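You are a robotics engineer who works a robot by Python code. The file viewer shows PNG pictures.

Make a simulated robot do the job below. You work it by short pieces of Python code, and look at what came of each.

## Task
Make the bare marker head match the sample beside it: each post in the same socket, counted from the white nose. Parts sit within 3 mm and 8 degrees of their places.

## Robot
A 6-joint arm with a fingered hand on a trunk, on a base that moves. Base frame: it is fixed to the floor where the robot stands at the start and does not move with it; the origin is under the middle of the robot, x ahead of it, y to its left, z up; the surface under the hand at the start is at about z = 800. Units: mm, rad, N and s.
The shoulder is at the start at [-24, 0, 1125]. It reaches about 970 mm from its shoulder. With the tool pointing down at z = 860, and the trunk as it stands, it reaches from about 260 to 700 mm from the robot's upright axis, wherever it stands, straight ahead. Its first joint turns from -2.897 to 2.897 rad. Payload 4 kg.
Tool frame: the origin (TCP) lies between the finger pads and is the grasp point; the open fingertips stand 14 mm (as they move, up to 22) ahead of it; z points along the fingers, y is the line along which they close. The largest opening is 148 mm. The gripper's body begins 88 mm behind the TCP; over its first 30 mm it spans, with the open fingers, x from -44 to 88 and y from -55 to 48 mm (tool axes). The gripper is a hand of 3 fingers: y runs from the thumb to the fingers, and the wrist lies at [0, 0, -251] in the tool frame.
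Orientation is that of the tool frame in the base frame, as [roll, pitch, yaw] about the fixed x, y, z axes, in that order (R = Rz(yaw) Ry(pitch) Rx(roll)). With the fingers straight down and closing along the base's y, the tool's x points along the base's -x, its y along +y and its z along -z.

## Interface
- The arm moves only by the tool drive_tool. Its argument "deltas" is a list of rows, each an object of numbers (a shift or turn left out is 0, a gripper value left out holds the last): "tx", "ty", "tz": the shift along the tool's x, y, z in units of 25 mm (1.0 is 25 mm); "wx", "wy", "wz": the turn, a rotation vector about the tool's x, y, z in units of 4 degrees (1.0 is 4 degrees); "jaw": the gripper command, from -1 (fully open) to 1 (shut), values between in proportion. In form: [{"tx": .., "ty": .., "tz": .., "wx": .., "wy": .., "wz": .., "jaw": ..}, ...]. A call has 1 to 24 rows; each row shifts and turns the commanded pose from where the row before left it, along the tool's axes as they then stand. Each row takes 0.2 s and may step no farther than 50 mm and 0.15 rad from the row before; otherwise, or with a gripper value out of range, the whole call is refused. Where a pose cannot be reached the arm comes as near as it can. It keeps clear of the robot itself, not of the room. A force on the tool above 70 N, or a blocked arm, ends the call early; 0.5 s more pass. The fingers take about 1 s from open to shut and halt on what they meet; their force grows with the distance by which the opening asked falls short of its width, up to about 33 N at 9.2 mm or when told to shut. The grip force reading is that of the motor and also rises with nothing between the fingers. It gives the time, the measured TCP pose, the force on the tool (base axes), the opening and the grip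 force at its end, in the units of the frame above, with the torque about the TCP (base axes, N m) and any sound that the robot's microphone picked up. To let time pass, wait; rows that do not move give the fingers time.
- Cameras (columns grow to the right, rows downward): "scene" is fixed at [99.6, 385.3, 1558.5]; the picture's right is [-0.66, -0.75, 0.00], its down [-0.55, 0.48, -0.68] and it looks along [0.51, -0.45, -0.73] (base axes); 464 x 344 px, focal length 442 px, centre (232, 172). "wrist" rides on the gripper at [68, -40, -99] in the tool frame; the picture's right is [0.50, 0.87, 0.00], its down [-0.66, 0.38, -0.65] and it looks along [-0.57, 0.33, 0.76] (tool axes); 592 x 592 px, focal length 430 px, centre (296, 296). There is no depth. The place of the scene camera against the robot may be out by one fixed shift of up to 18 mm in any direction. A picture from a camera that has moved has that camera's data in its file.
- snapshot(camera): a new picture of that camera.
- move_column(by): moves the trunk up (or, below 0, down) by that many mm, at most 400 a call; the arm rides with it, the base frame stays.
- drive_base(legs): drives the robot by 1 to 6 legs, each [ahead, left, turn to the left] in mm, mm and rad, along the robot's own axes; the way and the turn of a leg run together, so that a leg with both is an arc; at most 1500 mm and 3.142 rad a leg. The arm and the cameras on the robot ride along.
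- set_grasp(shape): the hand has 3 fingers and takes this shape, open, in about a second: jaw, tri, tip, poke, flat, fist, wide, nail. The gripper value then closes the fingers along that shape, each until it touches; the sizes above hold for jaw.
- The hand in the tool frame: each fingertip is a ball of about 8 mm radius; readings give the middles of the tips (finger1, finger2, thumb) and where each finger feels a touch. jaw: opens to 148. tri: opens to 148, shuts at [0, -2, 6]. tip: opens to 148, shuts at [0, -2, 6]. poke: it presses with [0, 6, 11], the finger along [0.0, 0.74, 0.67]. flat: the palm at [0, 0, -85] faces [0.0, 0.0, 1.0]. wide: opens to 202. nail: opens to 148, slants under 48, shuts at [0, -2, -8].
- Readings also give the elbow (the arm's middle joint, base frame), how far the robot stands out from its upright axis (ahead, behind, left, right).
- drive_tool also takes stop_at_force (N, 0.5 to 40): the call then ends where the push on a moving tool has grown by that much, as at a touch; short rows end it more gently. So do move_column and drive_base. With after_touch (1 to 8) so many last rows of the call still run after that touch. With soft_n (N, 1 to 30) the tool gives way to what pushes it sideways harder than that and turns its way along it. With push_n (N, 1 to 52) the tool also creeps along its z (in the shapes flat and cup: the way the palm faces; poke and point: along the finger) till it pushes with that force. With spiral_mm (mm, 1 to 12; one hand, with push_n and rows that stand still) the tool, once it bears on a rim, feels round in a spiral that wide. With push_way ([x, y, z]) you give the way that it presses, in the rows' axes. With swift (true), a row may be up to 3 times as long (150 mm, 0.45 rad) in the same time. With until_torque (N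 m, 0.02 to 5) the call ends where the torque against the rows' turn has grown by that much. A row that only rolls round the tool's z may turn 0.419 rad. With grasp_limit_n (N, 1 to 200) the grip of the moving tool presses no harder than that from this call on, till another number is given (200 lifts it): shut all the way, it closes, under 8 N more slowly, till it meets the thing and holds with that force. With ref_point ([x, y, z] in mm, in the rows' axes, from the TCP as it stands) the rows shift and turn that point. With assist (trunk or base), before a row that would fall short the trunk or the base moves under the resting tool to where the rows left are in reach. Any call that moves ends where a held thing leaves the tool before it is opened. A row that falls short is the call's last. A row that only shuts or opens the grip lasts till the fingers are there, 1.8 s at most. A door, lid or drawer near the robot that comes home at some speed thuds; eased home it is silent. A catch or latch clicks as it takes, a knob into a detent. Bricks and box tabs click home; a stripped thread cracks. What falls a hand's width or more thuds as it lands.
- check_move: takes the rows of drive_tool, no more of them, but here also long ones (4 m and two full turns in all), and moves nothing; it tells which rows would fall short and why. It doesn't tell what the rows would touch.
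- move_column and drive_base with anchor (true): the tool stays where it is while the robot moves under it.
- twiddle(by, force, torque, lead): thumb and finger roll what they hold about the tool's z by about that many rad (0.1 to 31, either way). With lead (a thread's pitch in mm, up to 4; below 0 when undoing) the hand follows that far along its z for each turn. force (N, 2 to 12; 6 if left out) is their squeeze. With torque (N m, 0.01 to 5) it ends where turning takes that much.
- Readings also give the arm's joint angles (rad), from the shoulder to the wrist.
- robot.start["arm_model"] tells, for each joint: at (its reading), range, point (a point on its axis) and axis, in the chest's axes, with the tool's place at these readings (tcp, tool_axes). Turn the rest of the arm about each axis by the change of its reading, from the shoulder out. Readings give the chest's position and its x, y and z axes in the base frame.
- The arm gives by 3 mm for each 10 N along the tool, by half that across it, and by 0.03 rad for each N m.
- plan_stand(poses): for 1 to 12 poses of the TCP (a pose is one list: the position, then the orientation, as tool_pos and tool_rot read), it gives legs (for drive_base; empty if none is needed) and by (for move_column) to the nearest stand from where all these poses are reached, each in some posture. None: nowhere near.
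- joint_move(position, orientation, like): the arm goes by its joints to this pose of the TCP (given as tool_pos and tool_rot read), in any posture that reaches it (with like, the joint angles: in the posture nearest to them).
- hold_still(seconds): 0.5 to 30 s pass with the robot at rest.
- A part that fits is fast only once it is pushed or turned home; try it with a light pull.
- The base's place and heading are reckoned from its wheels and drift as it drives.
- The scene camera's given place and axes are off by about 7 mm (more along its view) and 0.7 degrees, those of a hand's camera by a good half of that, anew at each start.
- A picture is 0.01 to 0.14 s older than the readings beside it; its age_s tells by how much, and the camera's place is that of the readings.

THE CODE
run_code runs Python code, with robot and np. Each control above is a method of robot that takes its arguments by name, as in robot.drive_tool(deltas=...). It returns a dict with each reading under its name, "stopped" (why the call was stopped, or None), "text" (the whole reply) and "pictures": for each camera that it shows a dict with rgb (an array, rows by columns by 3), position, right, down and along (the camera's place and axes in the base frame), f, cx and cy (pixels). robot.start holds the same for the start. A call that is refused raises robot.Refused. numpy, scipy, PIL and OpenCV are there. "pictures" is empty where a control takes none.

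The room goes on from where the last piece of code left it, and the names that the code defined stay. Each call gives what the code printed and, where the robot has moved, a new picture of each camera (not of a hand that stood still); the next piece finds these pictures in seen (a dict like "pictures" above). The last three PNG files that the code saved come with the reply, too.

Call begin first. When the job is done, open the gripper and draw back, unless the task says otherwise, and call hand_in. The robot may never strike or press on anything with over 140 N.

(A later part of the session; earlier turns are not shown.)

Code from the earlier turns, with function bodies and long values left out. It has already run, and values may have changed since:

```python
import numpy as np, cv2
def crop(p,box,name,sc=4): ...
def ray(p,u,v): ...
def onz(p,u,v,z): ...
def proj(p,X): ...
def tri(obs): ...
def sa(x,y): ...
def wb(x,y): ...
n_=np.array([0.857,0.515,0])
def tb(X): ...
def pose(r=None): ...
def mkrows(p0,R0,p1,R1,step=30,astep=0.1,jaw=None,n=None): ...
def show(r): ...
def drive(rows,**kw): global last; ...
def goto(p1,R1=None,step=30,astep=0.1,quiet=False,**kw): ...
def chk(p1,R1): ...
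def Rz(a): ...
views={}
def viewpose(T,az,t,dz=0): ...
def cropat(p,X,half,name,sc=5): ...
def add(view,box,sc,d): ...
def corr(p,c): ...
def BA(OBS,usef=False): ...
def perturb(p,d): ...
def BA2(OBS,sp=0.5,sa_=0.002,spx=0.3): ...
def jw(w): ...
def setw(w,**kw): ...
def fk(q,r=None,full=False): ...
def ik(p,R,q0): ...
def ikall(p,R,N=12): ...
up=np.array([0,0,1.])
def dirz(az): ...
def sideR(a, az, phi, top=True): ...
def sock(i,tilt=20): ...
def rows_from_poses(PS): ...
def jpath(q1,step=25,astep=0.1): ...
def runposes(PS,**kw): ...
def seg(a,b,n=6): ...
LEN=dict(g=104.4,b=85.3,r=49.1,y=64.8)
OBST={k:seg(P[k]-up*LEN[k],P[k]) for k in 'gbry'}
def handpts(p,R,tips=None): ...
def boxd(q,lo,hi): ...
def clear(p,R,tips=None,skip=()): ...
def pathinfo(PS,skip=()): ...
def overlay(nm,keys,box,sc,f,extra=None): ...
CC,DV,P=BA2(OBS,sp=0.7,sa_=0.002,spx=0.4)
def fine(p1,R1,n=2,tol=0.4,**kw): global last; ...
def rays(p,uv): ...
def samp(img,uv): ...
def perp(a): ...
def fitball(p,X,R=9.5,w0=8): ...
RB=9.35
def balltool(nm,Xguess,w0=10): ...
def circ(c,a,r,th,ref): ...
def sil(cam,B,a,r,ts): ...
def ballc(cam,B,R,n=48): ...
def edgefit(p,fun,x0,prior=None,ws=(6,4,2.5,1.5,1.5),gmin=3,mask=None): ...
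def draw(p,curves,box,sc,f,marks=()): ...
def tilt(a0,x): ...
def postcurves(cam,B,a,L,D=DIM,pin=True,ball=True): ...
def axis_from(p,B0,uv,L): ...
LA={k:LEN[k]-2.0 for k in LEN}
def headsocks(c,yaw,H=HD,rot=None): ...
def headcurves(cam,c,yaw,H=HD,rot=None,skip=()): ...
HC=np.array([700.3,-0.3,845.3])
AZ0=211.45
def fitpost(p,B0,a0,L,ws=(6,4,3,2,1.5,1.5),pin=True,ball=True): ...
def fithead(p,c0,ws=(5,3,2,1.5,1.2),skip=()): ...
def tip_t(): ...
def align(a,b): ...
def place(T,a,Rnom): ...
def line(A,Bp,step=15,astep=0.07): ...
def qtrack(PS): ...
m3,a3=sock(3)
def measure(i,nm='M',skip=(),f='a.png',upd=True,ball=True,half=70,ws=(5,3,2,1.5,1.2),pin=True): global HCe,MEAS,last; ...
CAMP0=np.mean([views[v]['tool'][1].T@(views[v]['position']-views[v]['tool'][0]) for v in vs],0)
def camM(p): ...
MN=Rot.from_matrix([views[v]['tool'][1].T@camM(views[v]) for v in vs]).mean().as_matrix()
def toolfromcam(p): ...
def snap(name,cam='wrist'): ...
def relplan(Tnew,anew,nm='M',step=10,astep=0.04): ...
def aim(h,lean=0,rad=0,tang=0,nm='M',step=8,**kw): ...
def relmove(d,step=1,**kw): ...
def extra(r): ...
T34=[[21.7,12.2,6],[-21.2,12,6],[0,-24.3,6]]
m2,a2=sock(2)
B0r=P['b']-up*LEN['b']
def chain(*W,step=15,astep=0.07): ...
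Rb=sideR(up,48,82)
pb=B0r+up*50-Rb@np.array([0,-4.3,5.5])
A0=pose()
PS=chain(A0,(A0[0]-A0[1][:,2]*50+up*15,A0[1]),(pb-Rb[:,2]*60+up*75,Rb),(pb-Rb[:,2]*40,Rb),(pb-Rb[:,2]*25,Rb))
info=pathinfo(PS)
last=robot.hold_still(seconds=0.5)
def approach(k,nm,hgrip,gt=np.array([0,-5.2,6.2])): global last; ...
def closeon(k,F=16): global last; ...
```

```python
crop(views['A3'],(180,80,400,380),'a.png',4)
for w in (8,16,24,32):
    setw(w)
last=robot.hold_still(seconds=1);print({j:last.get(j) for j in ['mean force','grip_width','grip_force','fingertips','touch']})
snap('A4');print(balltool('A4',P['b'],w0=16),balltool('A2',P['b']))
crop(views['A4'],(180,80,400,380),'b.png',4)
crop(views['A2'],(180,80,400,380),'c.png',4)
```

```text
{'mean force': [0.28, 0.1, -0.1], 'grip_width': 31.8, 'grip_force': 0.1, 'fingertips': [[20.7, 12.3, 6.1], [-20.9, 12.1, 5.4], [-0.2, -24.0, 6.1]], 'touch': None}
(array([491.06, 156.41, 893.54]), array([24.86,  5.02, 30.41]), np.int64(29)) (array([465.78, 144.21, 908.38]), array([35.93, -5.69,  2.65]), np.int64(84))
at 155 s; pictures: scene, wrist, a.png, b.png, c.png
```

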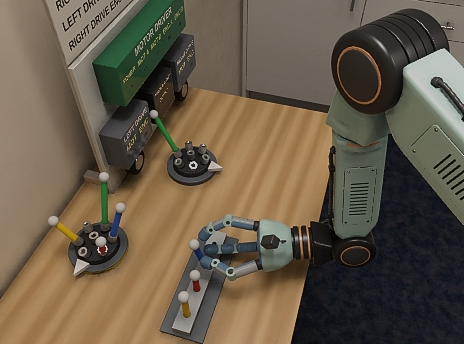

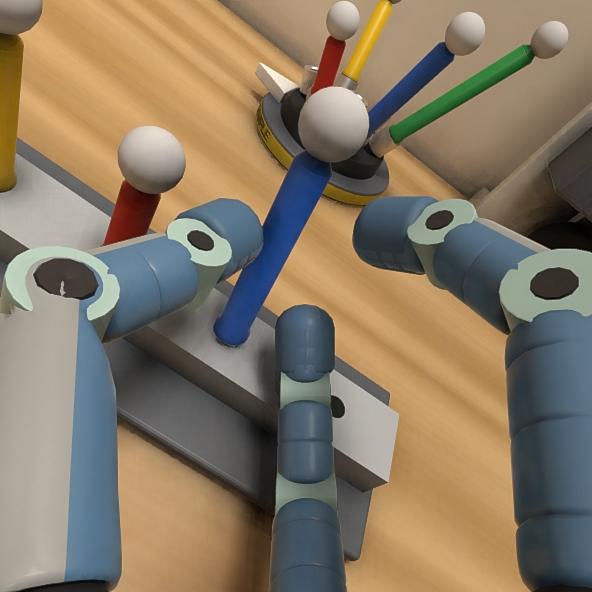

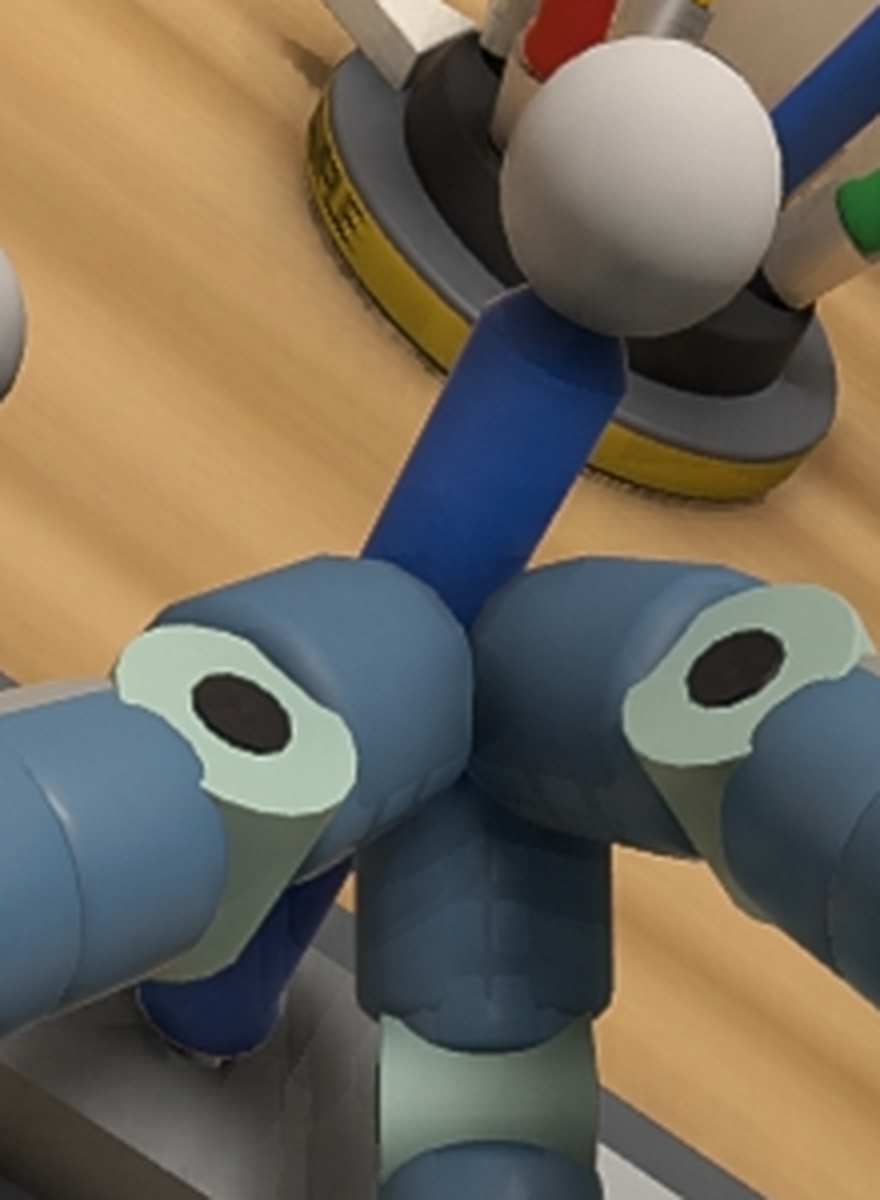

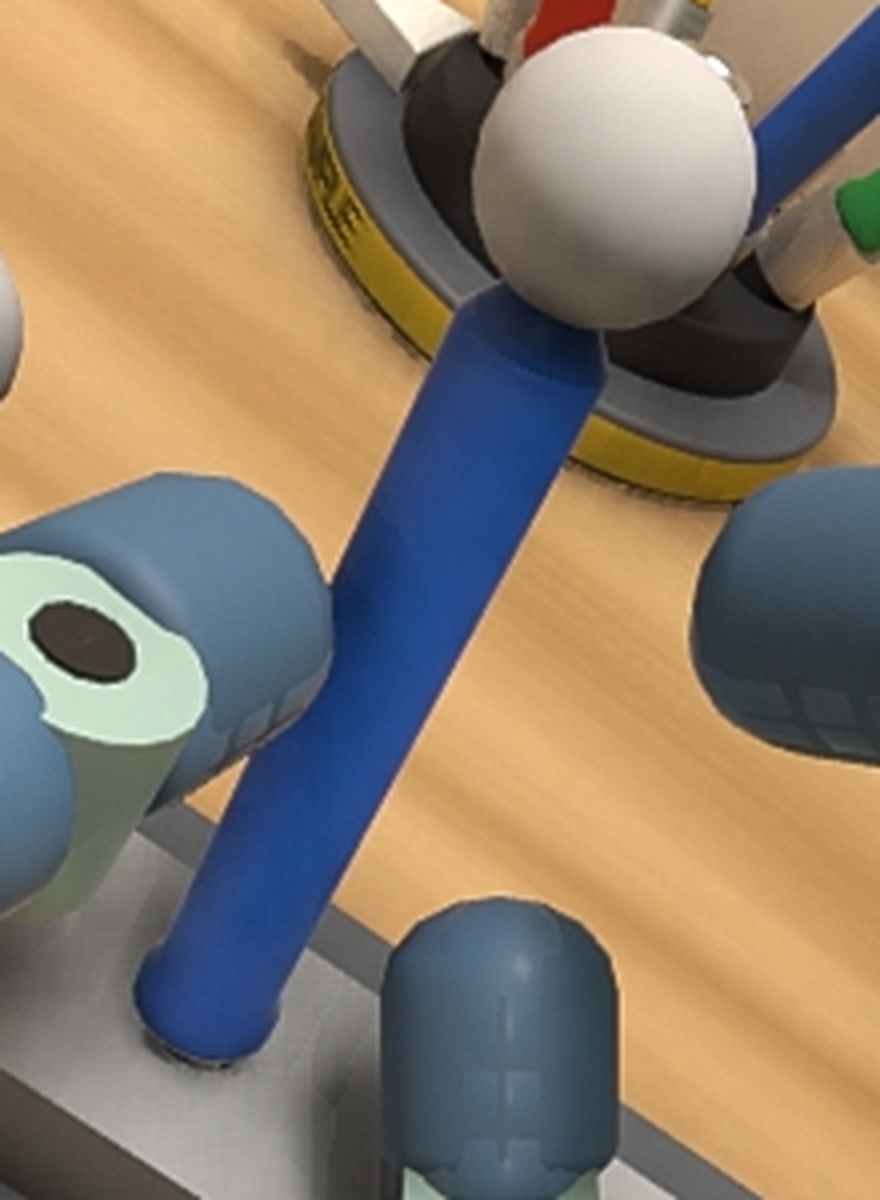

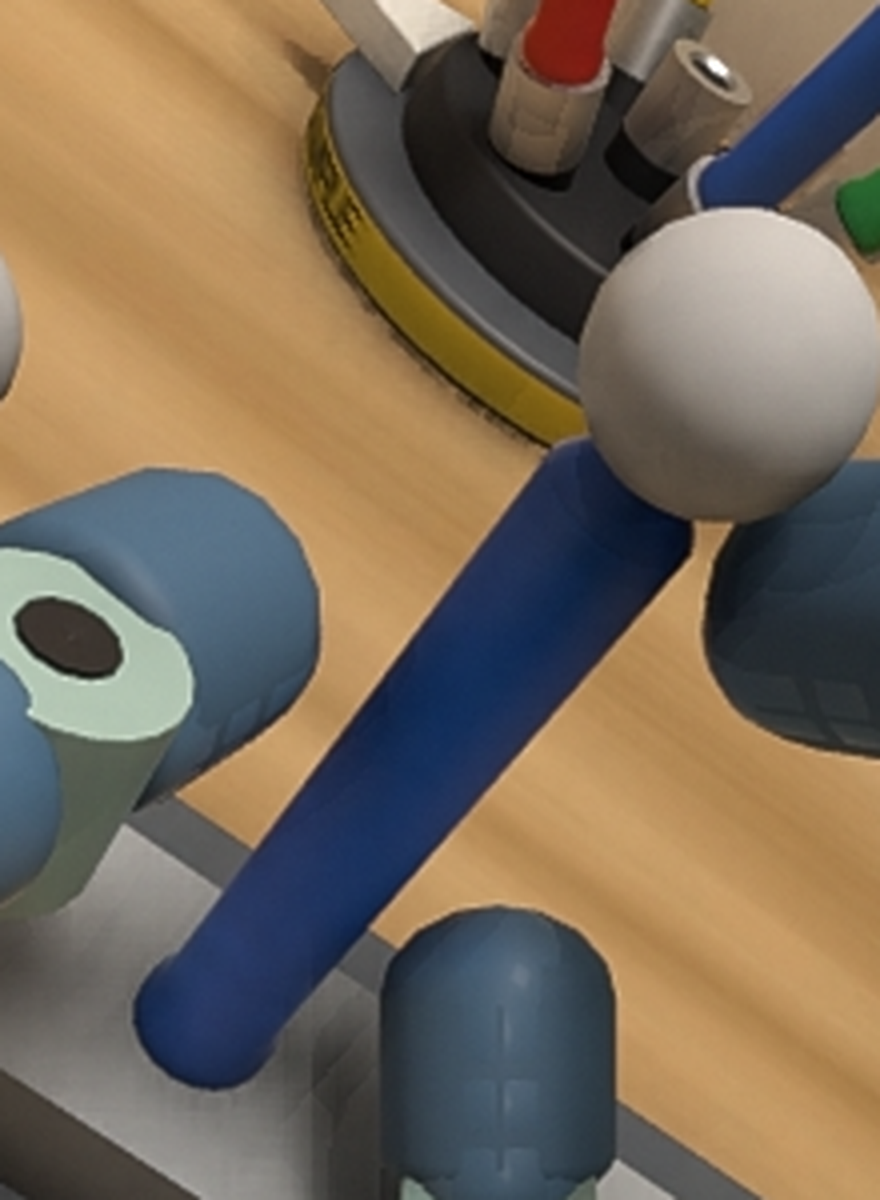

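```python
p=corr(views['A4'],CC);o,d=ray(p,333.7,124.5);Bg_=o+d*RB/np.sin(35.3/429.5*np.cos(np.radians(22))**2)
Bl,_,n=balltool('A4',Bg_,w0=5);print(Bl,n)
a0=(Bl-B0r)/np.linalg.norm(Bl-B0r)
Bl,al,i,c=fitpost(p,Bl,a0,LA['b'],pin=False,ws=(3,2,1.5));print(Bl,al,np.degrees(np.arccos(al[2])),i['inl'],Bl-al*LEN['b'],B0r)
CAMAZ=np.array([np.cos(np.radians(-30)),np.sin(np.radians(-30)),0])
def ballR(a,az,phi):
    # post (towards its pin) leaves the tool z by phi towards the camera's side; the camera looks along heading az
    h=dirz(az);h=h-a*(h@a);h/=np.linalg.norm(h);ph=np.radians(phi)
    z=-a*np.cos(ph)+h*np.sin(ph);c=-h*np.cos(ph)-a*np.sin(ph)
    W=np.stack([c,np.cross(z,c),z],1);Z=np.array([0,0,1.]);Tt=np.stack([CAMAZ,np.cross(Z,CAMAZ),Z],1)
    return W@Tt.T
T19=[[14,8,6],[-14,8,6],[0,-16,6]]
qd=[0,0.5,0,1.5,0,0.9,-1.5]
for phi in(20,28):
  for az in(10,31,50):
    R=ballR(a2,az,phi);p=m2+a2*(85.3+20)-R[:,2]*6
    print(phi,az,clear(p,R,T34),ik(p,R,qd))
for az in(10,31,50):
    R=ballR(al,az,25);p=Bl-R[:,2]*6;print('rack',az,R[:,2],clear(p,R,T34,skip=('b',)),ik(p,R,qd))
```

```text
[469.64 161.56 908.11] 85
[469.72 161.6  908.1 ] [0.04 0.19 0.98] 11.250013504034158 114 [466.31 145.32 824.44] [465.15 144.9  822.64]
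20 10 {'board': np.float64(3.505623225015663), 'z': np.float64(929.6678004356597), 'posts': (np.float64(40.09249773773286), 'Bg')} (array([ 0.12,  1.25,  0.  ,  0.21,  0.26,  1.38, -1.34]), np.float64(39.44157208764269))
20 31 {'board': np.float64(2.1415150948931103), 'z': np.float64(926.9326768952678), 'posts': (np.float64(47.862467659674635), 'Bg')} (array([ 0.16,  1.26,  0.  ,  0.21,  0.37,  1.41, -1.72]), np.float64(48.03557838983848))
20 50 {'board': np.float64(4.370679695530477), 'z': np.float64(925.0041272575926), 'posts': (np.float64(41.93066370539286), 'Bg')} (array([ 0.18,  1.27,  0.  ,  0.21,  0.45,  1.44, -2.04]), np.float64(60.27666961212417))
28 10 {'board': np.float64(9.77357253525437), 'z': np.float64(928.0328063634823), 'posts': (np.float64(39.47300783661717), 'Bg')} (array([ 0.13,  1.26,  0.  ,  0.21,  0.3 ,  1.33, -1.36]), np.float64(17.95800239428598))
28 31 {'board': np.float64(9.119528440057824), 'z': np.float64(925.3635077806404), 'posts': (np.float64(47.635074670640904), 'Bg')} (array([ 0.18,  1.27,  0.  ,  0.21,  0.46,  1.37, -1.75]), np.float64(30.166542465500388))
28 50 {'board': np.float64(10.272260363172336), 'z': np.float64(923.5048912803784), 'posts': (np.float64(43.9587963921718), 'Bg')} (array([ 0.21,  1.29,  0.  ,  0.21,  0.57,  1.42, -2.07]), np.float64(47.301689691643915))
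rack 10 [ 0.38 -0.11 -0.92] {'board': np.float64(204.61227131183088), 'z': np.float64(890.7673007384486), 'posts': (np.float64(12.803917140636045), 'r')} (array([-0.45,  0.44,  0.  ,  2.05, -1.  ,  0.38,  0.09]), np.float64(8.907474678193977e-12))
rack 31 [ 0.33  0.04 -0.94] {'board': np.float64(209.14882933047298), 'z': np.float64(892.2535214621954), 'posts': (np.float64(13.717938473970072), 'r')} (array([-0.36,  0.42,  0.  ,  2.05, -0.53,  0.25, -0.76]), np.float64(5.267260907297797e-13))
rack 50 [ 0.24  0.14 -0.96] {'board': np.float64(215.82946917521457), 'z': np.float64(893.8026210100073), 'posts': (np.float64(17.853726181541056), 'r')} (array([-0.29,  0.43,  0.  ,  2.  ,  0.11,  0.31, -1.75]), np.float64(9.403304627076237e-13))
at 155 s; pictures: none, as the robot has not moved
```

```python
def ballR(a,az,phi,dl=0):
    h=dirz(az);h=h-a*(h@a);h/=np.linalg.norm(h);ph=np.radians(phi)
    z=-a*np.cos(ph)+h*np.sin(ph);c=-h*np.cos(ph)-a*np.sin(ph)
    W=np.stack([c,np.cross(z,c),z],1);Z=np.array([0,0,1.]);ca=dirz(-30+dl);Tt=np.stack([ca,np.cross(Z,ca),Z],1)
    return W@Tt.T
def vcam(p,R):
    M=R@MN;return corr(dict(position=p+R@CAMP0,right=M[:,0],down=M[:,1],along=M[:,2],f=429.5,cx=296,cy=296),CC)
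T28=[[19,11,6],[-19,11,6],[0,-22,6]]
for phi in(32,38):
 for az in(-10,5,20):
  for dl in(-45,0,45):
    R=ballR(a2,az,phi,dl);p=m2+a2*(85.3+17)-R[:,2]*6
    c=clear(p,R,T28);q,e=ik(p,R,qd);cam=vcam(p,R)
    print(phi,az,dl,round(c['board']),round(c['posts'][0]),q,round(e),proj(cam,m2).round(),proj(cam,HC).round())
```

```text
32 -10 -45 13 30 [ 0.07  1.25  0.    0.21  0.1   1.29 -0.16] 4 [209.  62.] [147. -39.]
32 -10 0 17 29 [ 0.07  1.25  0.    0.21  0.1   1.29 -0.94] 4 [306.  16.] [ 345. -110.]
32 -10 45 7 44 [ 0.07  1.25  0.    0.21  0.1   1.29 -1.73] 4 [401.  63.] [501.  19.]
32 5 -45 23 31 [ 0.12  1.26  0.    0.21  0.27  1.3  -0.48] 5 [209.  62.] [171. -51.]
32 5 0 15 38 [ 0.12  1.26  0.    0.21  0.27  1.3  -1.27] 5 [306.  16.] [369. -94.]
32 5 45 13 41 [ 0.12  1.26  0.    0.21  0.27  1.3  -2.05] 5 [401.  63.] [500.  44.]
32 20 -45 28 35 [ 0.17  1.27  0.    0.21  0.42  1.32 -0.78] 12 [209.  62.] [197. -56.]
32 20 0 14 43 [ 0.17  1.27  0.    0.21  0.42  1.32 -1.57] 12 [306.  16.] [386. -73.]
32 20 45 19 38 [ 0.17  1.27  0.    0.21  0.42  1.32 -2.35] 12 [401.  63.] [493.  66.]
38 -10 -45 16 30 [ 0.07  1.03  0.    0.68  0.1   0.95 -0.18] 0 [188.  48.] [117. -59.]
38 -10 0 21 28 [ 0.07  1.03  0.    0.68  0.1   0.95 -0.96] 0 [307. -11.] [ 350. -151.]
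38 -10 45 11 44 [ 0.07  1.03  0.    0.68  0.1   0.95 -1.75] 0 [423.  49.] [532.   4.]
38 5 -45 25 32 [ 0.13  1.05  0.    0.66  0.33  0.99 -0.58] 0 [188.  48.] [143. -74.]
38 5 0 19 38 [ 0.13  1.05  0.    0.66  0.33  0.99 -1.36] 0 [307. -11.] [ 377. -133.]
38 5 45 16 41 [ 0.13  1.05  0.    0.66  0.33  0.99 -2.15] 0 [423.  49.] [531.  31.]
38 20 -45 30 35 [ 0.18  1.18  0.    0.43  0.5   1.18 -0.87] 0 [188.  48.] [171. -79.]
38 20 0 17 43 [ 0.18  1.18  0.    0.43  0.5   1.18 -1.66] 0 [307. -11.] [ 395. -109.]
38 20 45 22 39 [ 0.18  1.18  0.    0.43  0.5   1.18 -2.44] 0 [423.  49.] [522.  54.]
at 155 s; pictures: none, as the robot has not moved
```

```python
OBST['b']=seg(Bl-al*85,Bl,8)
for az in(-30,-15,0,15,60,75,90):
    R=ballR(al,az,37,45);p=Bl-R[:,2]*6;c=clear(p,R,T34,skip=('b',))
    print('rack',az,R[:,2],round(c['z']),c['posts'],ikall(p,R,8))
```

```text
rack -30 [ 0.49 -0.45 -0.75] 883 (np.float64(2.902079908605156), 'r') [array([-0.65,  0.59,  0.  ,  1.97, -1.29,  0.83,  0.35]), array([-0.65,  0.59,  0.  ,  1.97,  1.85, -0.83, -2.79])]
rack -15 [ 0.55 -0.31 -0.78] 883 (np.float64(6.187554275346905), 'r') [array([-0.6 ,  0.52,  0.  ,  2.09, -1.5 ,  0.67,  0.3 ]), array([-0.6 ,  0.52,  0.  ,  2.09,  1.64, -0.67, -2.85])]
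rack 0 [ 0.57 -0.16 -0.81] 884 (np.float64(12.535243563875056), 'r') [array([-0.53,  0.46,  0.  ,  2.17, -1.75,  0.5 ,  0.26]), array([-0.53,  0.46,  0.  ,  2.17,  1.4 , -0.5 , -2.88])]
rack 15 [ 0.55 -0.01 -0.84] 885 (np.float64(16.48137448627147), 'r') [array([-0.44,  0.42,  0.  ,  2.22, -2.06,  0.33,  0.27]), array([-0.44,  0.42,  0.  ,  2.22,  1.08, -0.33, -2.87])]
rack 60 [ 0.27  0.36 -0.89] 888 (np.float64(28.957546527658707), 'r') [array([-0.17,  0.43,  0.  ,  2.08, -2.05, -0.33, -0.61]), array([-0.17,  0.43,  0.  ,  2.08,  1.09,  0.33,  2.53])]
rack 75 [ 0.12  0.42 -0.9 ] 889 (np.float64(27.520085464383506), 'r') [array([-0.12,  0.48,  0.  ,  1.95, -2.3 , -0.54, -0.61]), array([-0.12,  0.48,  0.  ,  1.95,  0.84,  0.54,  2.53])]
rack 90 [-0.04  0.44 -0.9 ] 889 (np.float64(27.489143539347296), 'r') [array([-0.1 ,  0.56,  0.  ,  1.8 , -2.47, -0.76, -0.67]), array([-0.1 ,  0.56,  0.  ,  1.8 ,  0.67,  0.76,  2.47])]
at 155 s; pictures: none, as the robot has not moved
```

```python
A0=pose()
PS=chain(A0,(A0[0]-A0[1][:,2]*50,A0[1]),(A0[0]-A0[1][:,2]*55+up*190,A0[1]))
print(pathinfo(PS[2:]),qtrack(PS));runposes(PS)
Rb=ballR(al,5,37,45);pb=Bl-Rb[:,2]*6
p1=pb-Rb[:,2]*40+up*110
q1,e=ik(p1,Rb,[-0.5,0.45,0,2.19,-1.85,0.44,0.26]);print(q1,e)
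PS=jpath(q1,astep=0.08);info=pathinfo(PS);print(info)
for p,R in PS[::3]:print(p,R[:,2])
```

```text
{'n': 16, 'board': 243, 'z': 827, 'posts': (np.float64(23.65686287671049), 'b')} {'err': np.float64(0.0), 'maxstep': np.float64(0.05), 'end': array([ 0.3 ,  0.35,  0.  ,  2.5 , -1.16, -1.4 ,  1.74])}
{'stopped': None, 'clock': 158.5, 'tool_pos': [426.9, 94.1, 1070.7], 'tool_rot': [3.141, -1.429, 0.839], 'wrist_force': [-0.2, 0.2, 0.5], 'wrist_torque': [-0.04, 0.01, 0.03], 'grip_width': 31.8, 'grip_force': 0.1}
[0.304, 0.351, 0.0, 2.499, -1.164, -1.398, 1.74]
[-0.57  0.09  0.    2.18 -1.09  0.53 -0.53] 3.0231681515743352e-12
{'n': 43, 'board': 229, 'z': 956, 'posts': (np.float64(46.63782425344097), 'b')}
[ 426.9   94.1 1070.7] [ 0.66  0.74 -0.14]
[ 431.54  110.39 1050.88] [ 0.63  0.74 -0.25]
[ 435.25  123.97 1033.09] [ 0.6   0.72 -0.35]
[ 438.35  135.01 1017.72] [ 0.57  0.69 -0.45]
[ 441.1   143.75 1005.1 ] [ 0.54  0.65 -0.53]
[443.66 150.48 995.49] [ 0.52  0.59 -0.61]
[446.07 155.52 989.09] [ 0.51  0.53 -0.68]
[448.31 159.19 986.05] [ 0.5   0.46 -0.73]
[450.26 161.79 986.42] [ 0.5   0.38 -0.78]
[451.76 163.58 990.2 ] [ 0.5   0.3  -0.81]
[452.57 164.79 997.31] [ 0.51  0.22 -0.83]
[ 452.43  165.59 1007.63] [ 0.52  0.14 -0.84]
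[ 451.07  166.11 1020.95] [ 0.54  0.05 -0.84]
[ 448.22  166.41 1037.06] [ 0.55 -0.03 -0.83]
[ 443.62  166.5  1055.66] [ 0.57 -0.11 -0.82]
at 159 s; pictures: scene, wrist
```

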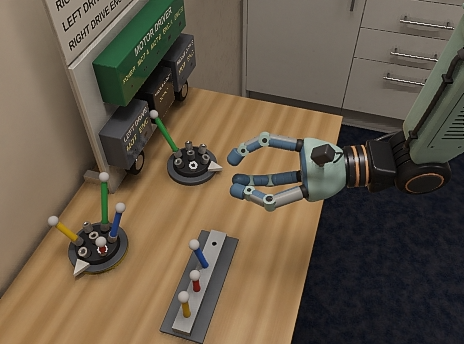

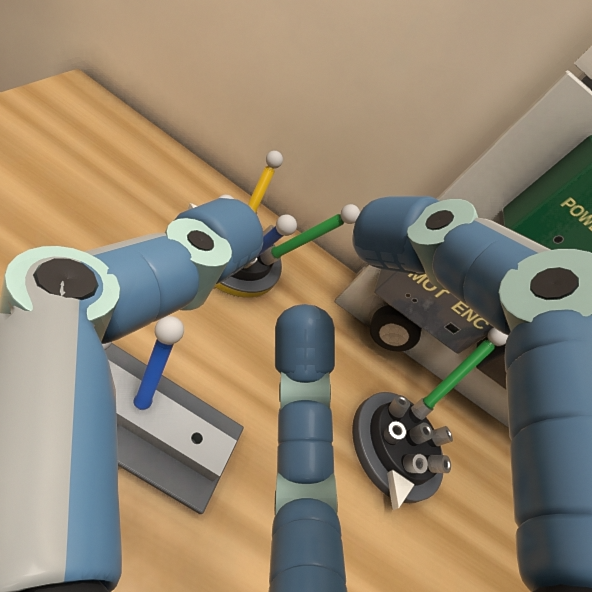

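```python
r=runposes(PS);print(np.array(r['joint angles'])-q1)
assert np.abs(np.array(r['joint angles'])-q1).max()<0.3
setw(36)
PS=chain(pose(),(pb-Rb[:,2]*40+up*20,Rb),(pb-Rb[:,2]*28,Rb));print(pathinfo(PS),qtrack(PS))
runposes(PS);last=robot.hold_still(seconds=0.5);snap('Bl2')
print(balltool('Bl2',Bl),Bl)
```

```text
{'stopped': None, 'clock': 167.9, 'tool_pos': [442.3, 168.3, 1057.1], 'tool_rot': [-2.763, 0.497, -2.636], 'wrist_force': [-0.9, 0.0, 0.0], 'wrist_torque': [-0.01, -0.02, 0.01], 'grip_width': 31.8, 'grip_force': 0.0}
[-0.571, 0.089, 0.0, 2.175, -1.077, 0.539, -0.539]
[-0.01 -0.    0.   -0.    0.01  0.01 -0.01]
{'n': 11, 'board': 241, 'z': 907, 'posts': (np.float64(18.2780096035183), 'b')} {'err': np.float64(0.0), 'maxstep': np.float64(0.08), 'end': array([-0.53,  0.37,  0.  ,  2.23, -1.74,  0.45,  0.17])}
{'stopped': None, 'clock': 170.9, 'tool_pos': [451.9, 164.6, 934.2], 'tool_rot': [-2.768, 0.505, -2.64], 'wrist_force': [1.2, -0.6, 0.0], 'wrist_torque': [-0.01, -0.04, -0.01], 'grip_width': 35.6, 'grip_force': 0.0}
[-0.525, 0.368, 0.0, 2.234, -1.754, 0.449, 0.187]
(array([469.59, 163.2 , 909.07]), array([ 0.82,  1.59, 31.69]), np.int64(82)) [469.72 161.6  908.1 ]
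at 171 s; pictures: scene, wrist
```

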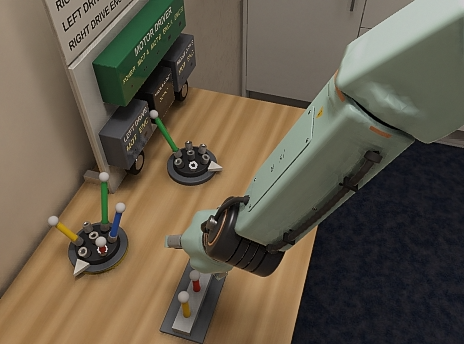

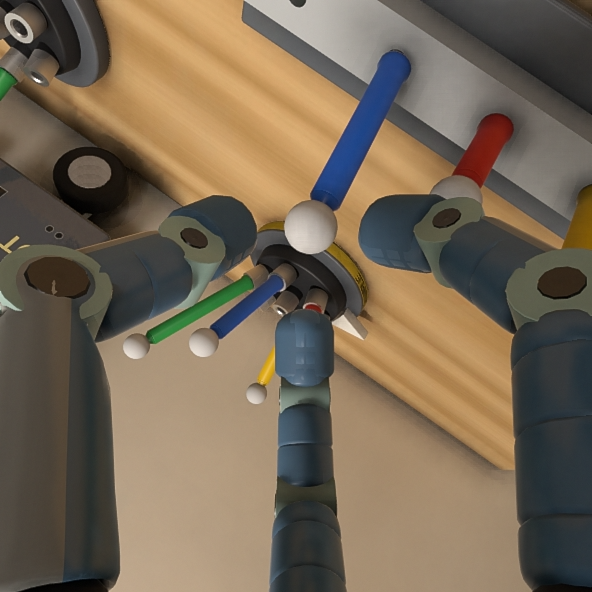

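```python
def toball(nm,Xg,gt=np.array([0,0,5.3]),tol=0.8):
    global last
    X,Bt,n=balltool(nm,Xg)
    for it in range(3):
        tp,R=views[nm]['tool'];print('ball in tool',Bt,n)
        if np.linalg.norm(Bt-gt)<tol and it>0:break
        r=relmove(R@(Bt-gt),step=4,stop_at_force=3)
        if r['stopped']:print(r['text']);break
        last=robot.hold_still(seconds=0.5);nm='A2';snap(nm);X,Bt,n=balltool(nm,X,w0=8)
    print('ball in tool',Bt,n,X);return X
Xb=toball('Bl2',Bl)
def rep():print({j:last.get(j) for j in ['mean force','grip_width','grip_force','fingertips','touch']})
setw(27);drive([dict(jaw=1)],grasp_limit_n=6);last=robot.hold_still(seconds=0.7);rep()
snap('A3');crop(views['A3'],(220,20,460,340),'a.png',4)
```

```text
ball in tool [ 0.82  1.59 31.69] 82
ball in tool [ 0.56 -1.27  5.04] 73
ball in tool [0.48 0.5  5.66] 72
ball in tool [0.48 0.5  5.66] 72 [469.68 161.32 906.86]
{'mean force': [0.02, -0.18, -0.2], 'grip_width': 16.7, 'grip_force': 5.7, 'fingertips': [[12.5, 7.5, 5.8], [-13.2, 7.1, 5.6], [0.0, -15.9, 4.7]], 'touch': [[8.4, 3.4, 6.1], [-8.5, 4.9, 5.9], [-0.1, -10.1, 6.0]]}
at 178 s; pictures: scene, wrist, a.png
```

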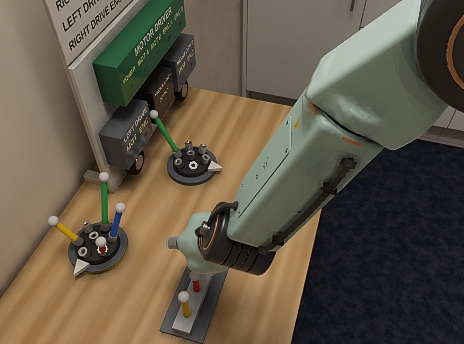

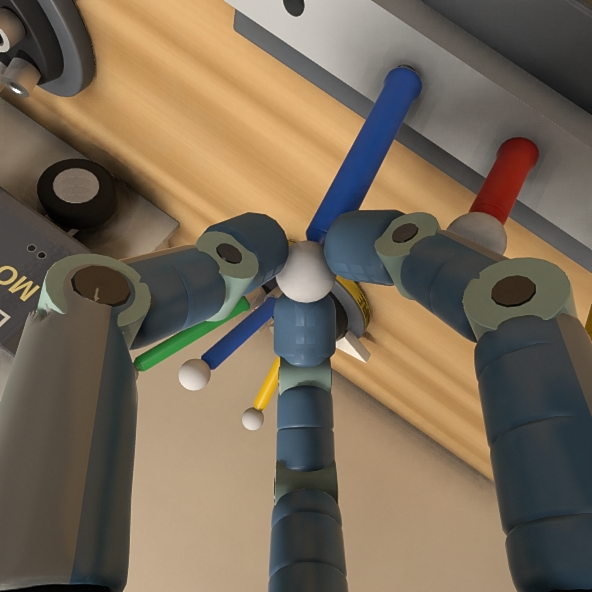

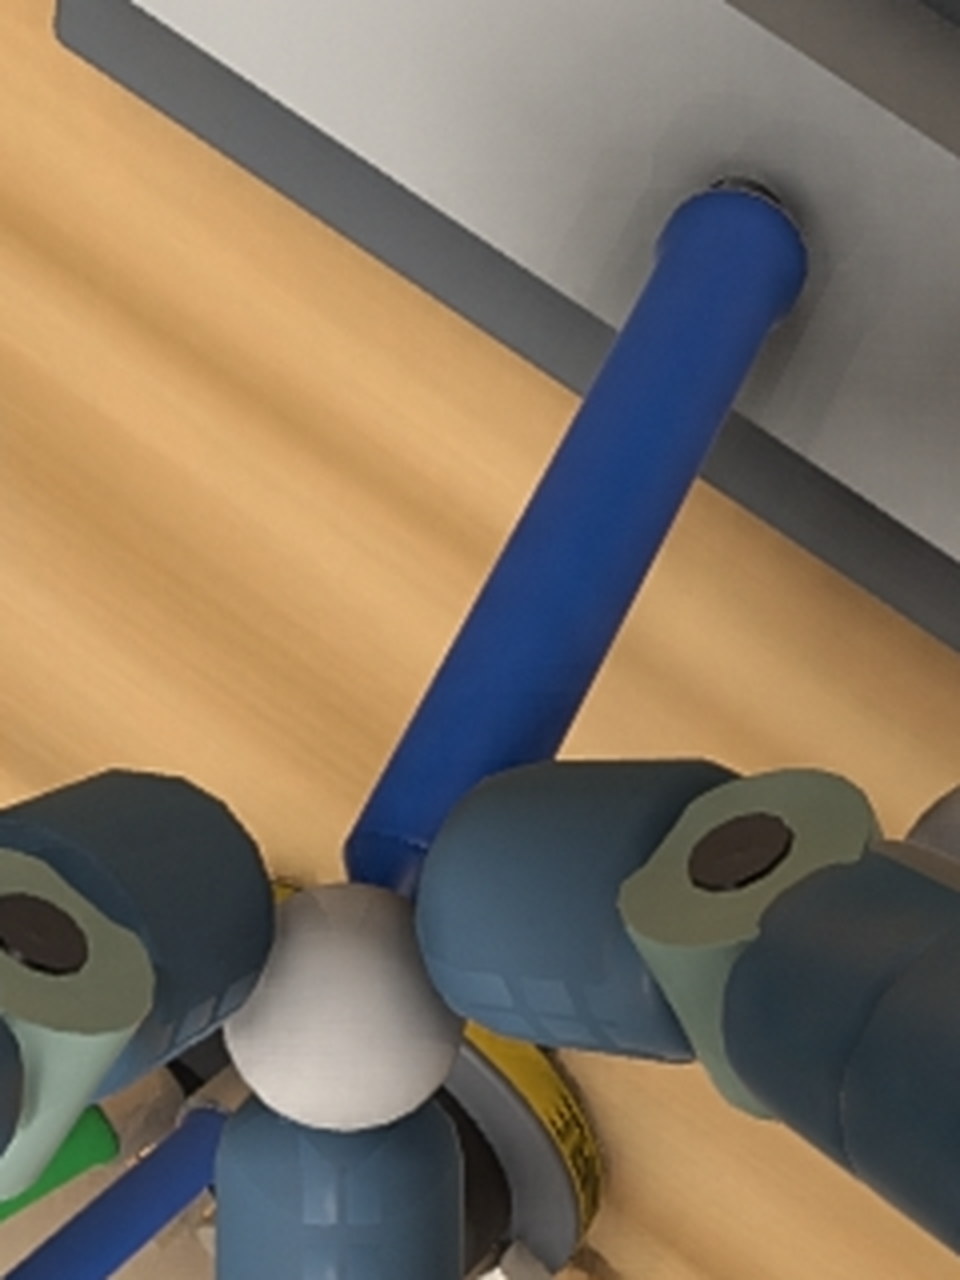

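```python
drive([dict(jaw=1),{},{}],grasp_limit_n=16);last=robot.hold_still(seconds=0.7);rep()
snap('A3');p=corr(views['A3'],CC);tp,R=p['tool']
B,a,i,c=fitpost(p,Xb,al,LA['b'],pin=False,ws=(4,3,2,1.5));print(R.T@(B-tp),a,i['inl'])
HELD=dict(k='b',B=R.T@(B-tp),a=R.T@a)
Sh=B-a*LEN['b'];an=tilt(up,[0,0])*0.65+a*0.35;an/=np.linalg.norm(an);dR=align(a,an)
W1=(Sh+up*1+dR@(tp-Sh),dR@R);W2=(W1[0]+an*18,W1[1]);W3=(W2[0]+up*20,W1[1])
PS=chain((tp,R),W1,W2,W3,step=3,astep=0.03)
r=drive(rows_from_poses(PS),stop_at_force=4);print(r['stopped'],r['wrist_force'])
last=robot.hold_still(seconds=0.7);rep()
snap('A5');p=corr(views['A5'],CC);tp,R=p['tool']
B,a,i,c=fitpost(p,tp+R@HELD['B'],R@HELD['a'],LA['b']);print(R.T@(B-tp),R.T@a,HELD['a'],i['inl'])
draw(p,c,(220,20,460,340),4,'a.png')
```

```text
{'mean force': [-0.61, 0.39, -0.02], 'grip_width': 15.8, 'grip_force': 16.4, 'fingertips': [[13.0, 6.8, 4.6], [-13.7, 7.0, 4.4], [0.8, -14.5, 4.9]], 'touch': [[9.5, 4.6, 9.1], [-7.7, 5.3, 6.2], [-0.2, -8.5, 6.5]]}
[ 0.58 -0.44  5.11] [0.03 0.18 0.98] 97
None [-0.9, 0.3, -0.9]
{'mean force': [-0.02, -0.18, -0.12], 'grip_width': 15.8, 'grip_force': 16.1, 'fingertips': [[13.0, 6.8, 4.6], [-13.0, 8.1, 5.1], [0.8, -14.5, 4.9]], 'touch': [[9.1, 4.3, 7.4], [-8.1, 5.3, 6.1], [-0.3, -8.3, 6.1]]}
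[ 0.98 -0.43  4.75] [-0.56 -0.15 -0.81] [-0.58 -0.16 -0.8 ] 124
at 184 s; pictures: scene, wrist, a.png
```

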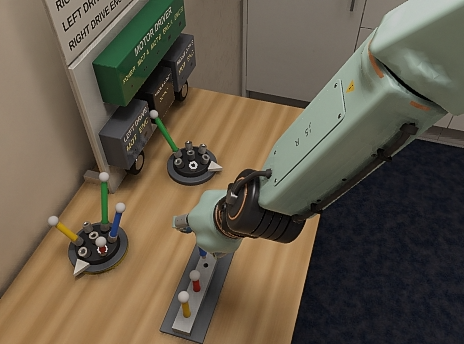

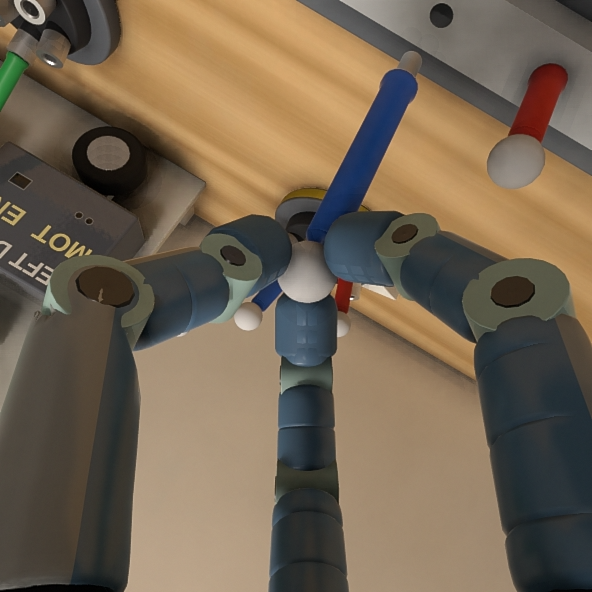

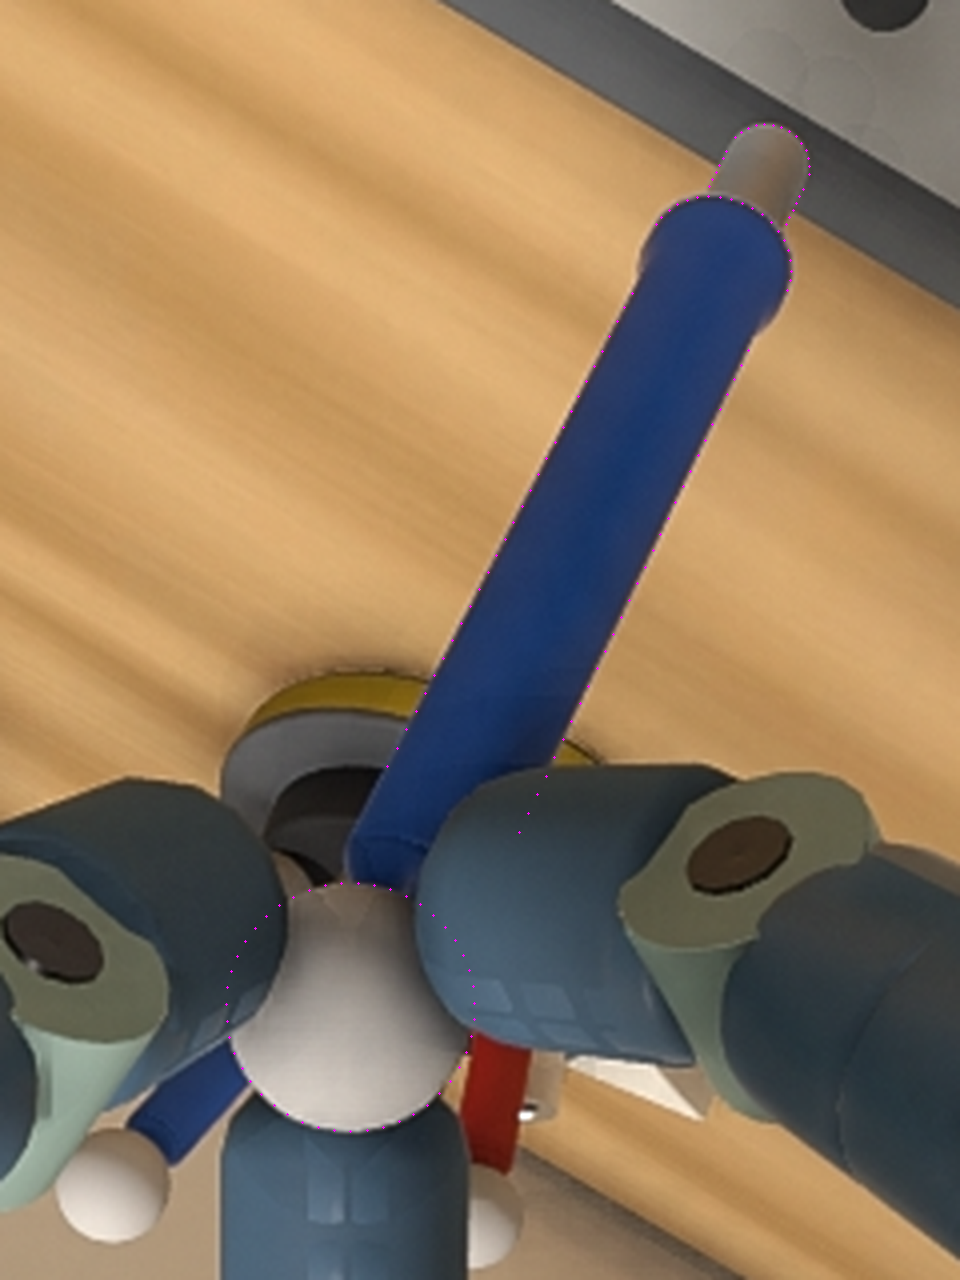

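```python
HELD.update(B=R.T@(B-tp),a=R.T@a);del OBST['b']
def postclear(PS):
    d=[]
    for p,R in PS:
        for q in seg(p+R@HELD['B'],p+R@tip_t(),10):
            d.append(min((np.linalg.norm(q-o)-6-9,k) for k,O in OBST.items() for o in O))
    return min(d)
A0=pose();A1=(A0[0]+up*50,A0[1])
Rn=ballR(a2,5,36,45)
A3_=place(m2+up*18-n_*6,a2,Rn);A2=(A3_[0]+up*25-n_*60,A3_[1])
PS=chain(A0,A1,A2,A3_)
info=pathinfo(PS);qt=qtrack(PS);print(info,qt,postclear(PS[3:]))
assert info['board']>12 and qt['err']<1 and qt['maxstep']<0.3
runposes(PS);rep()
measure(2,skip=(0,1,5),half=80);
```

```text
{'n': 32, 'board': 20, 'z': 934, 'posts': (np.float64(48.157304225739736), 'Bg')} {'err': np.float64(0.0), 'maxstep': np.float64(0.3), 'end': array([ 0.13,  1.07,  0.  ,  0.58,  0.3 ,  1.09, -2.12])} (np.float64(5.489707309669317), 'head')
Traceback (most recent call last):
  File "code51", line 14, in <module>
    assert info['board']>12 and qt['err']<1 and qt['maxstep']<0.3
           ^^^^^^^^^^^^^^^^^^^^^^^^^^^^^^^^^^^^^^^^^^^^^^^^^^^^^^
AssertionError
at 184 s; pictures: none, as the robot has not moved
```

```python
r=drive(rows_from_poses(chain(A0,(A0[0]+up*60,A0[1]))))
q2,e=ik(*A2,[0.13,1.0,0,0.7,0.3,1.0,-2.1]);print(q2,e)
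PS=jpath(q2,step=18,astep=0.07);PS+=line(PS[-1],A3_,step=8)[1:]
info=pathinfo(PS);qt=qtrack(PS);print(info,qt,postclear(PS),min((p+R@tip_t())[2] for p,R in PS))
assert info['board']>12 and qt['err']<1 and qt['maxstep']<0.25 and postclear(PS)[0]>3
runposes(PS);rep()
measure(2,skip=(0,1,5),half=80);
```

```text
[ 0.19  0.83  0.    1.    0.36  0.94 -2.25] 1.297950220119186e-13
{'n': 41, 'board': 20, 'z': 942, 'posts': (np.float64(48.157492281215056), 'Bg')} {'err': np.float64(0.0), 'maxstep': np.float64(0.07), 'end': array([ 0.13,  1.07,  0.  ,  0.58,  0.3 ,  1.09, -2.12])} (np.float64(5.492565149201518), 'head') 863.3031544813575
{'stopped': None, 'clock': 193.9, 'tool_pos': [755.0, -38.9, 959.2], 'tool_rot': [3.031, 0.371, -2.849], 'wrist_force': [0.4, 0.2, 0.0], 'wrist_torque': [0.02, -0.01, 0.02], 'grip_width': 15.8, 'grip_force': 15.6}
[0.131, 1.058, 0.0, 0.6, 0.305, 1.073, -2.121]
{'mean force': None, 'grip_width': 15.8, 'grip_force': 15.6, 'fingertips': [[13.0, 6.8, 4.6], [-13.0, 8.1, 5.1], [0.8, -14.5, 4.9]], 'touch': [[8.0, 5.0, 6.7], [-8.7, 5.2, 5.6], [-0.1, -9.2, 5.1]]}
post 113 / 154 B_t [ 0.72 -0.5   5.33] a_t [-0.562, -0.159, -0.812] | head 160 / 208 [699.11  -0.39 845.17 211.4 ]
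tip-mouth (radial,tang,axial) [-7.97 -6.7  14.71] lean err deg [ 0.08 -0.3 ] ball [ 626.82 -422.11  953.2 ] F [0.02, -0.04, 0.22] grip 15.8
at 194 s; pictures: scene, wrist, a.png
```

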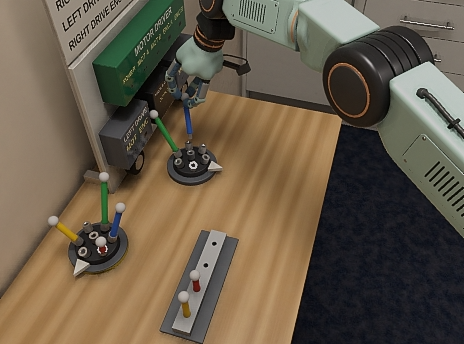

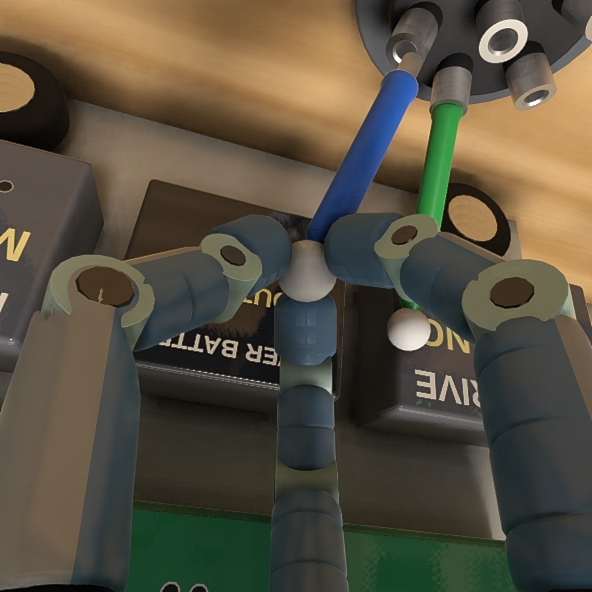

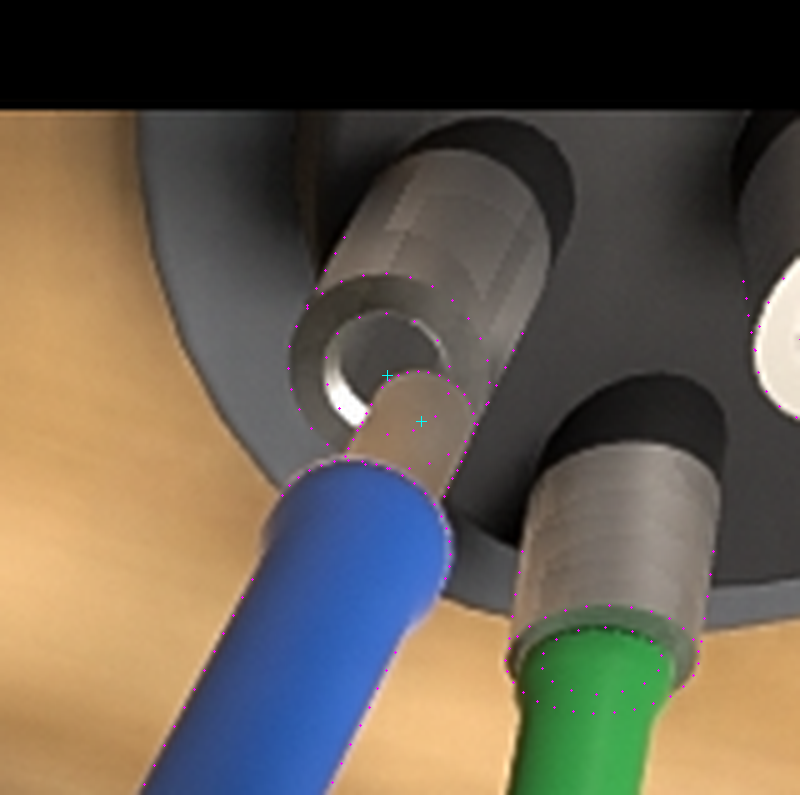

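```python
aim(3,0,stop_at_force=2.5,step=3)
measure(2,skip=(0,1,5),half=50);
```

```text
moved None [-0.2, -0.6, -1.1] []
post 114 / 154 B_t [ 0.8  -0.6   5.21] a_t [-0.56, -0.161, -0.813] | head 160 / 208 [699.93   0.65 845.88 211.45]
tip-mouth (radial,tang,axial) [-0.61  0.97  3.42] lean err deg [0.23 0.07] ball [ 636.98 -420.38  940.59] F [-0.18, -0.06, -0.45] grip 15.8
at 196 s; pictures: scene, wrist, a.png
```

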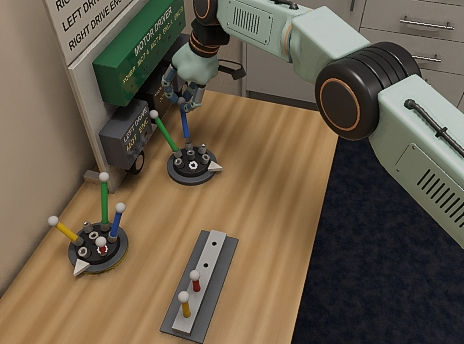

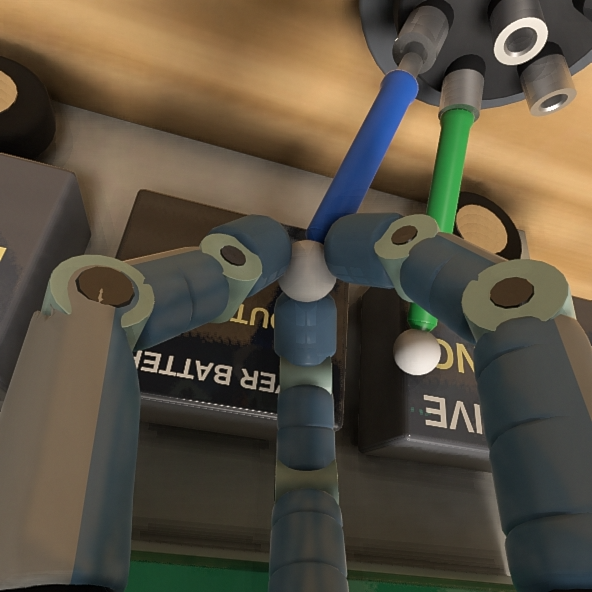

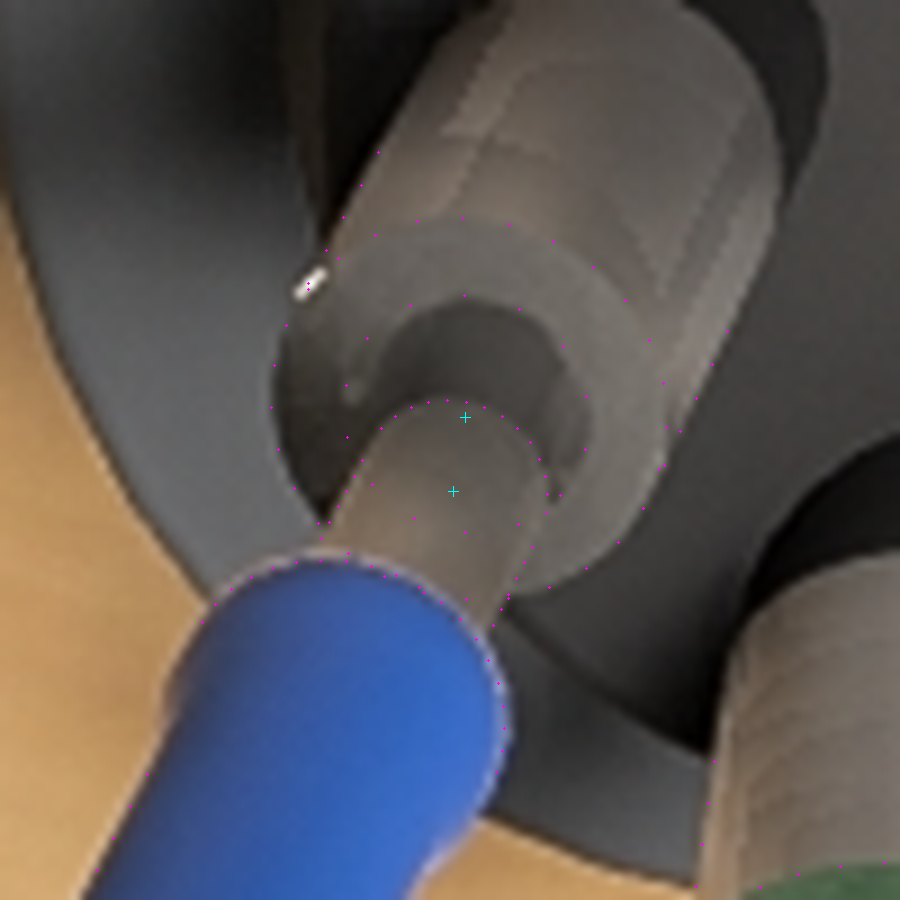

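```python
aim(1.5,0,stop_at_force=2.5,step=1)
measure(2,skip=(0,1,5),half=50,f='b.png');
off=MEAS['F'].T@(MEAS['T']-MEAS['m'])
if np.hypot(*off[:2])<1.0:
    aim(-5,0,stop_at_force=2.5,step=1)
    measure(2,skip=(0,1,5),half=50,pin=False);
```

```text
moved None [0.1, -0.1, -0.4] []
post 105 / 154 B_t [ 0.78 -0.54  5.38] a_t [-0.565, -0.15, -0.812] | head 154 / 208 [700.22  -1.02 844.8  211.45]
tip-mouth (radial,tang,axial) [-0.62 -1.54  0.57] lean err deg [-0.12  0.67] ball [ 634.23 -421.26  937.15] F [0.18, -0.08, 0.07] grip 15.8
at 198 s; pictures: scene, wrist, b.png
```

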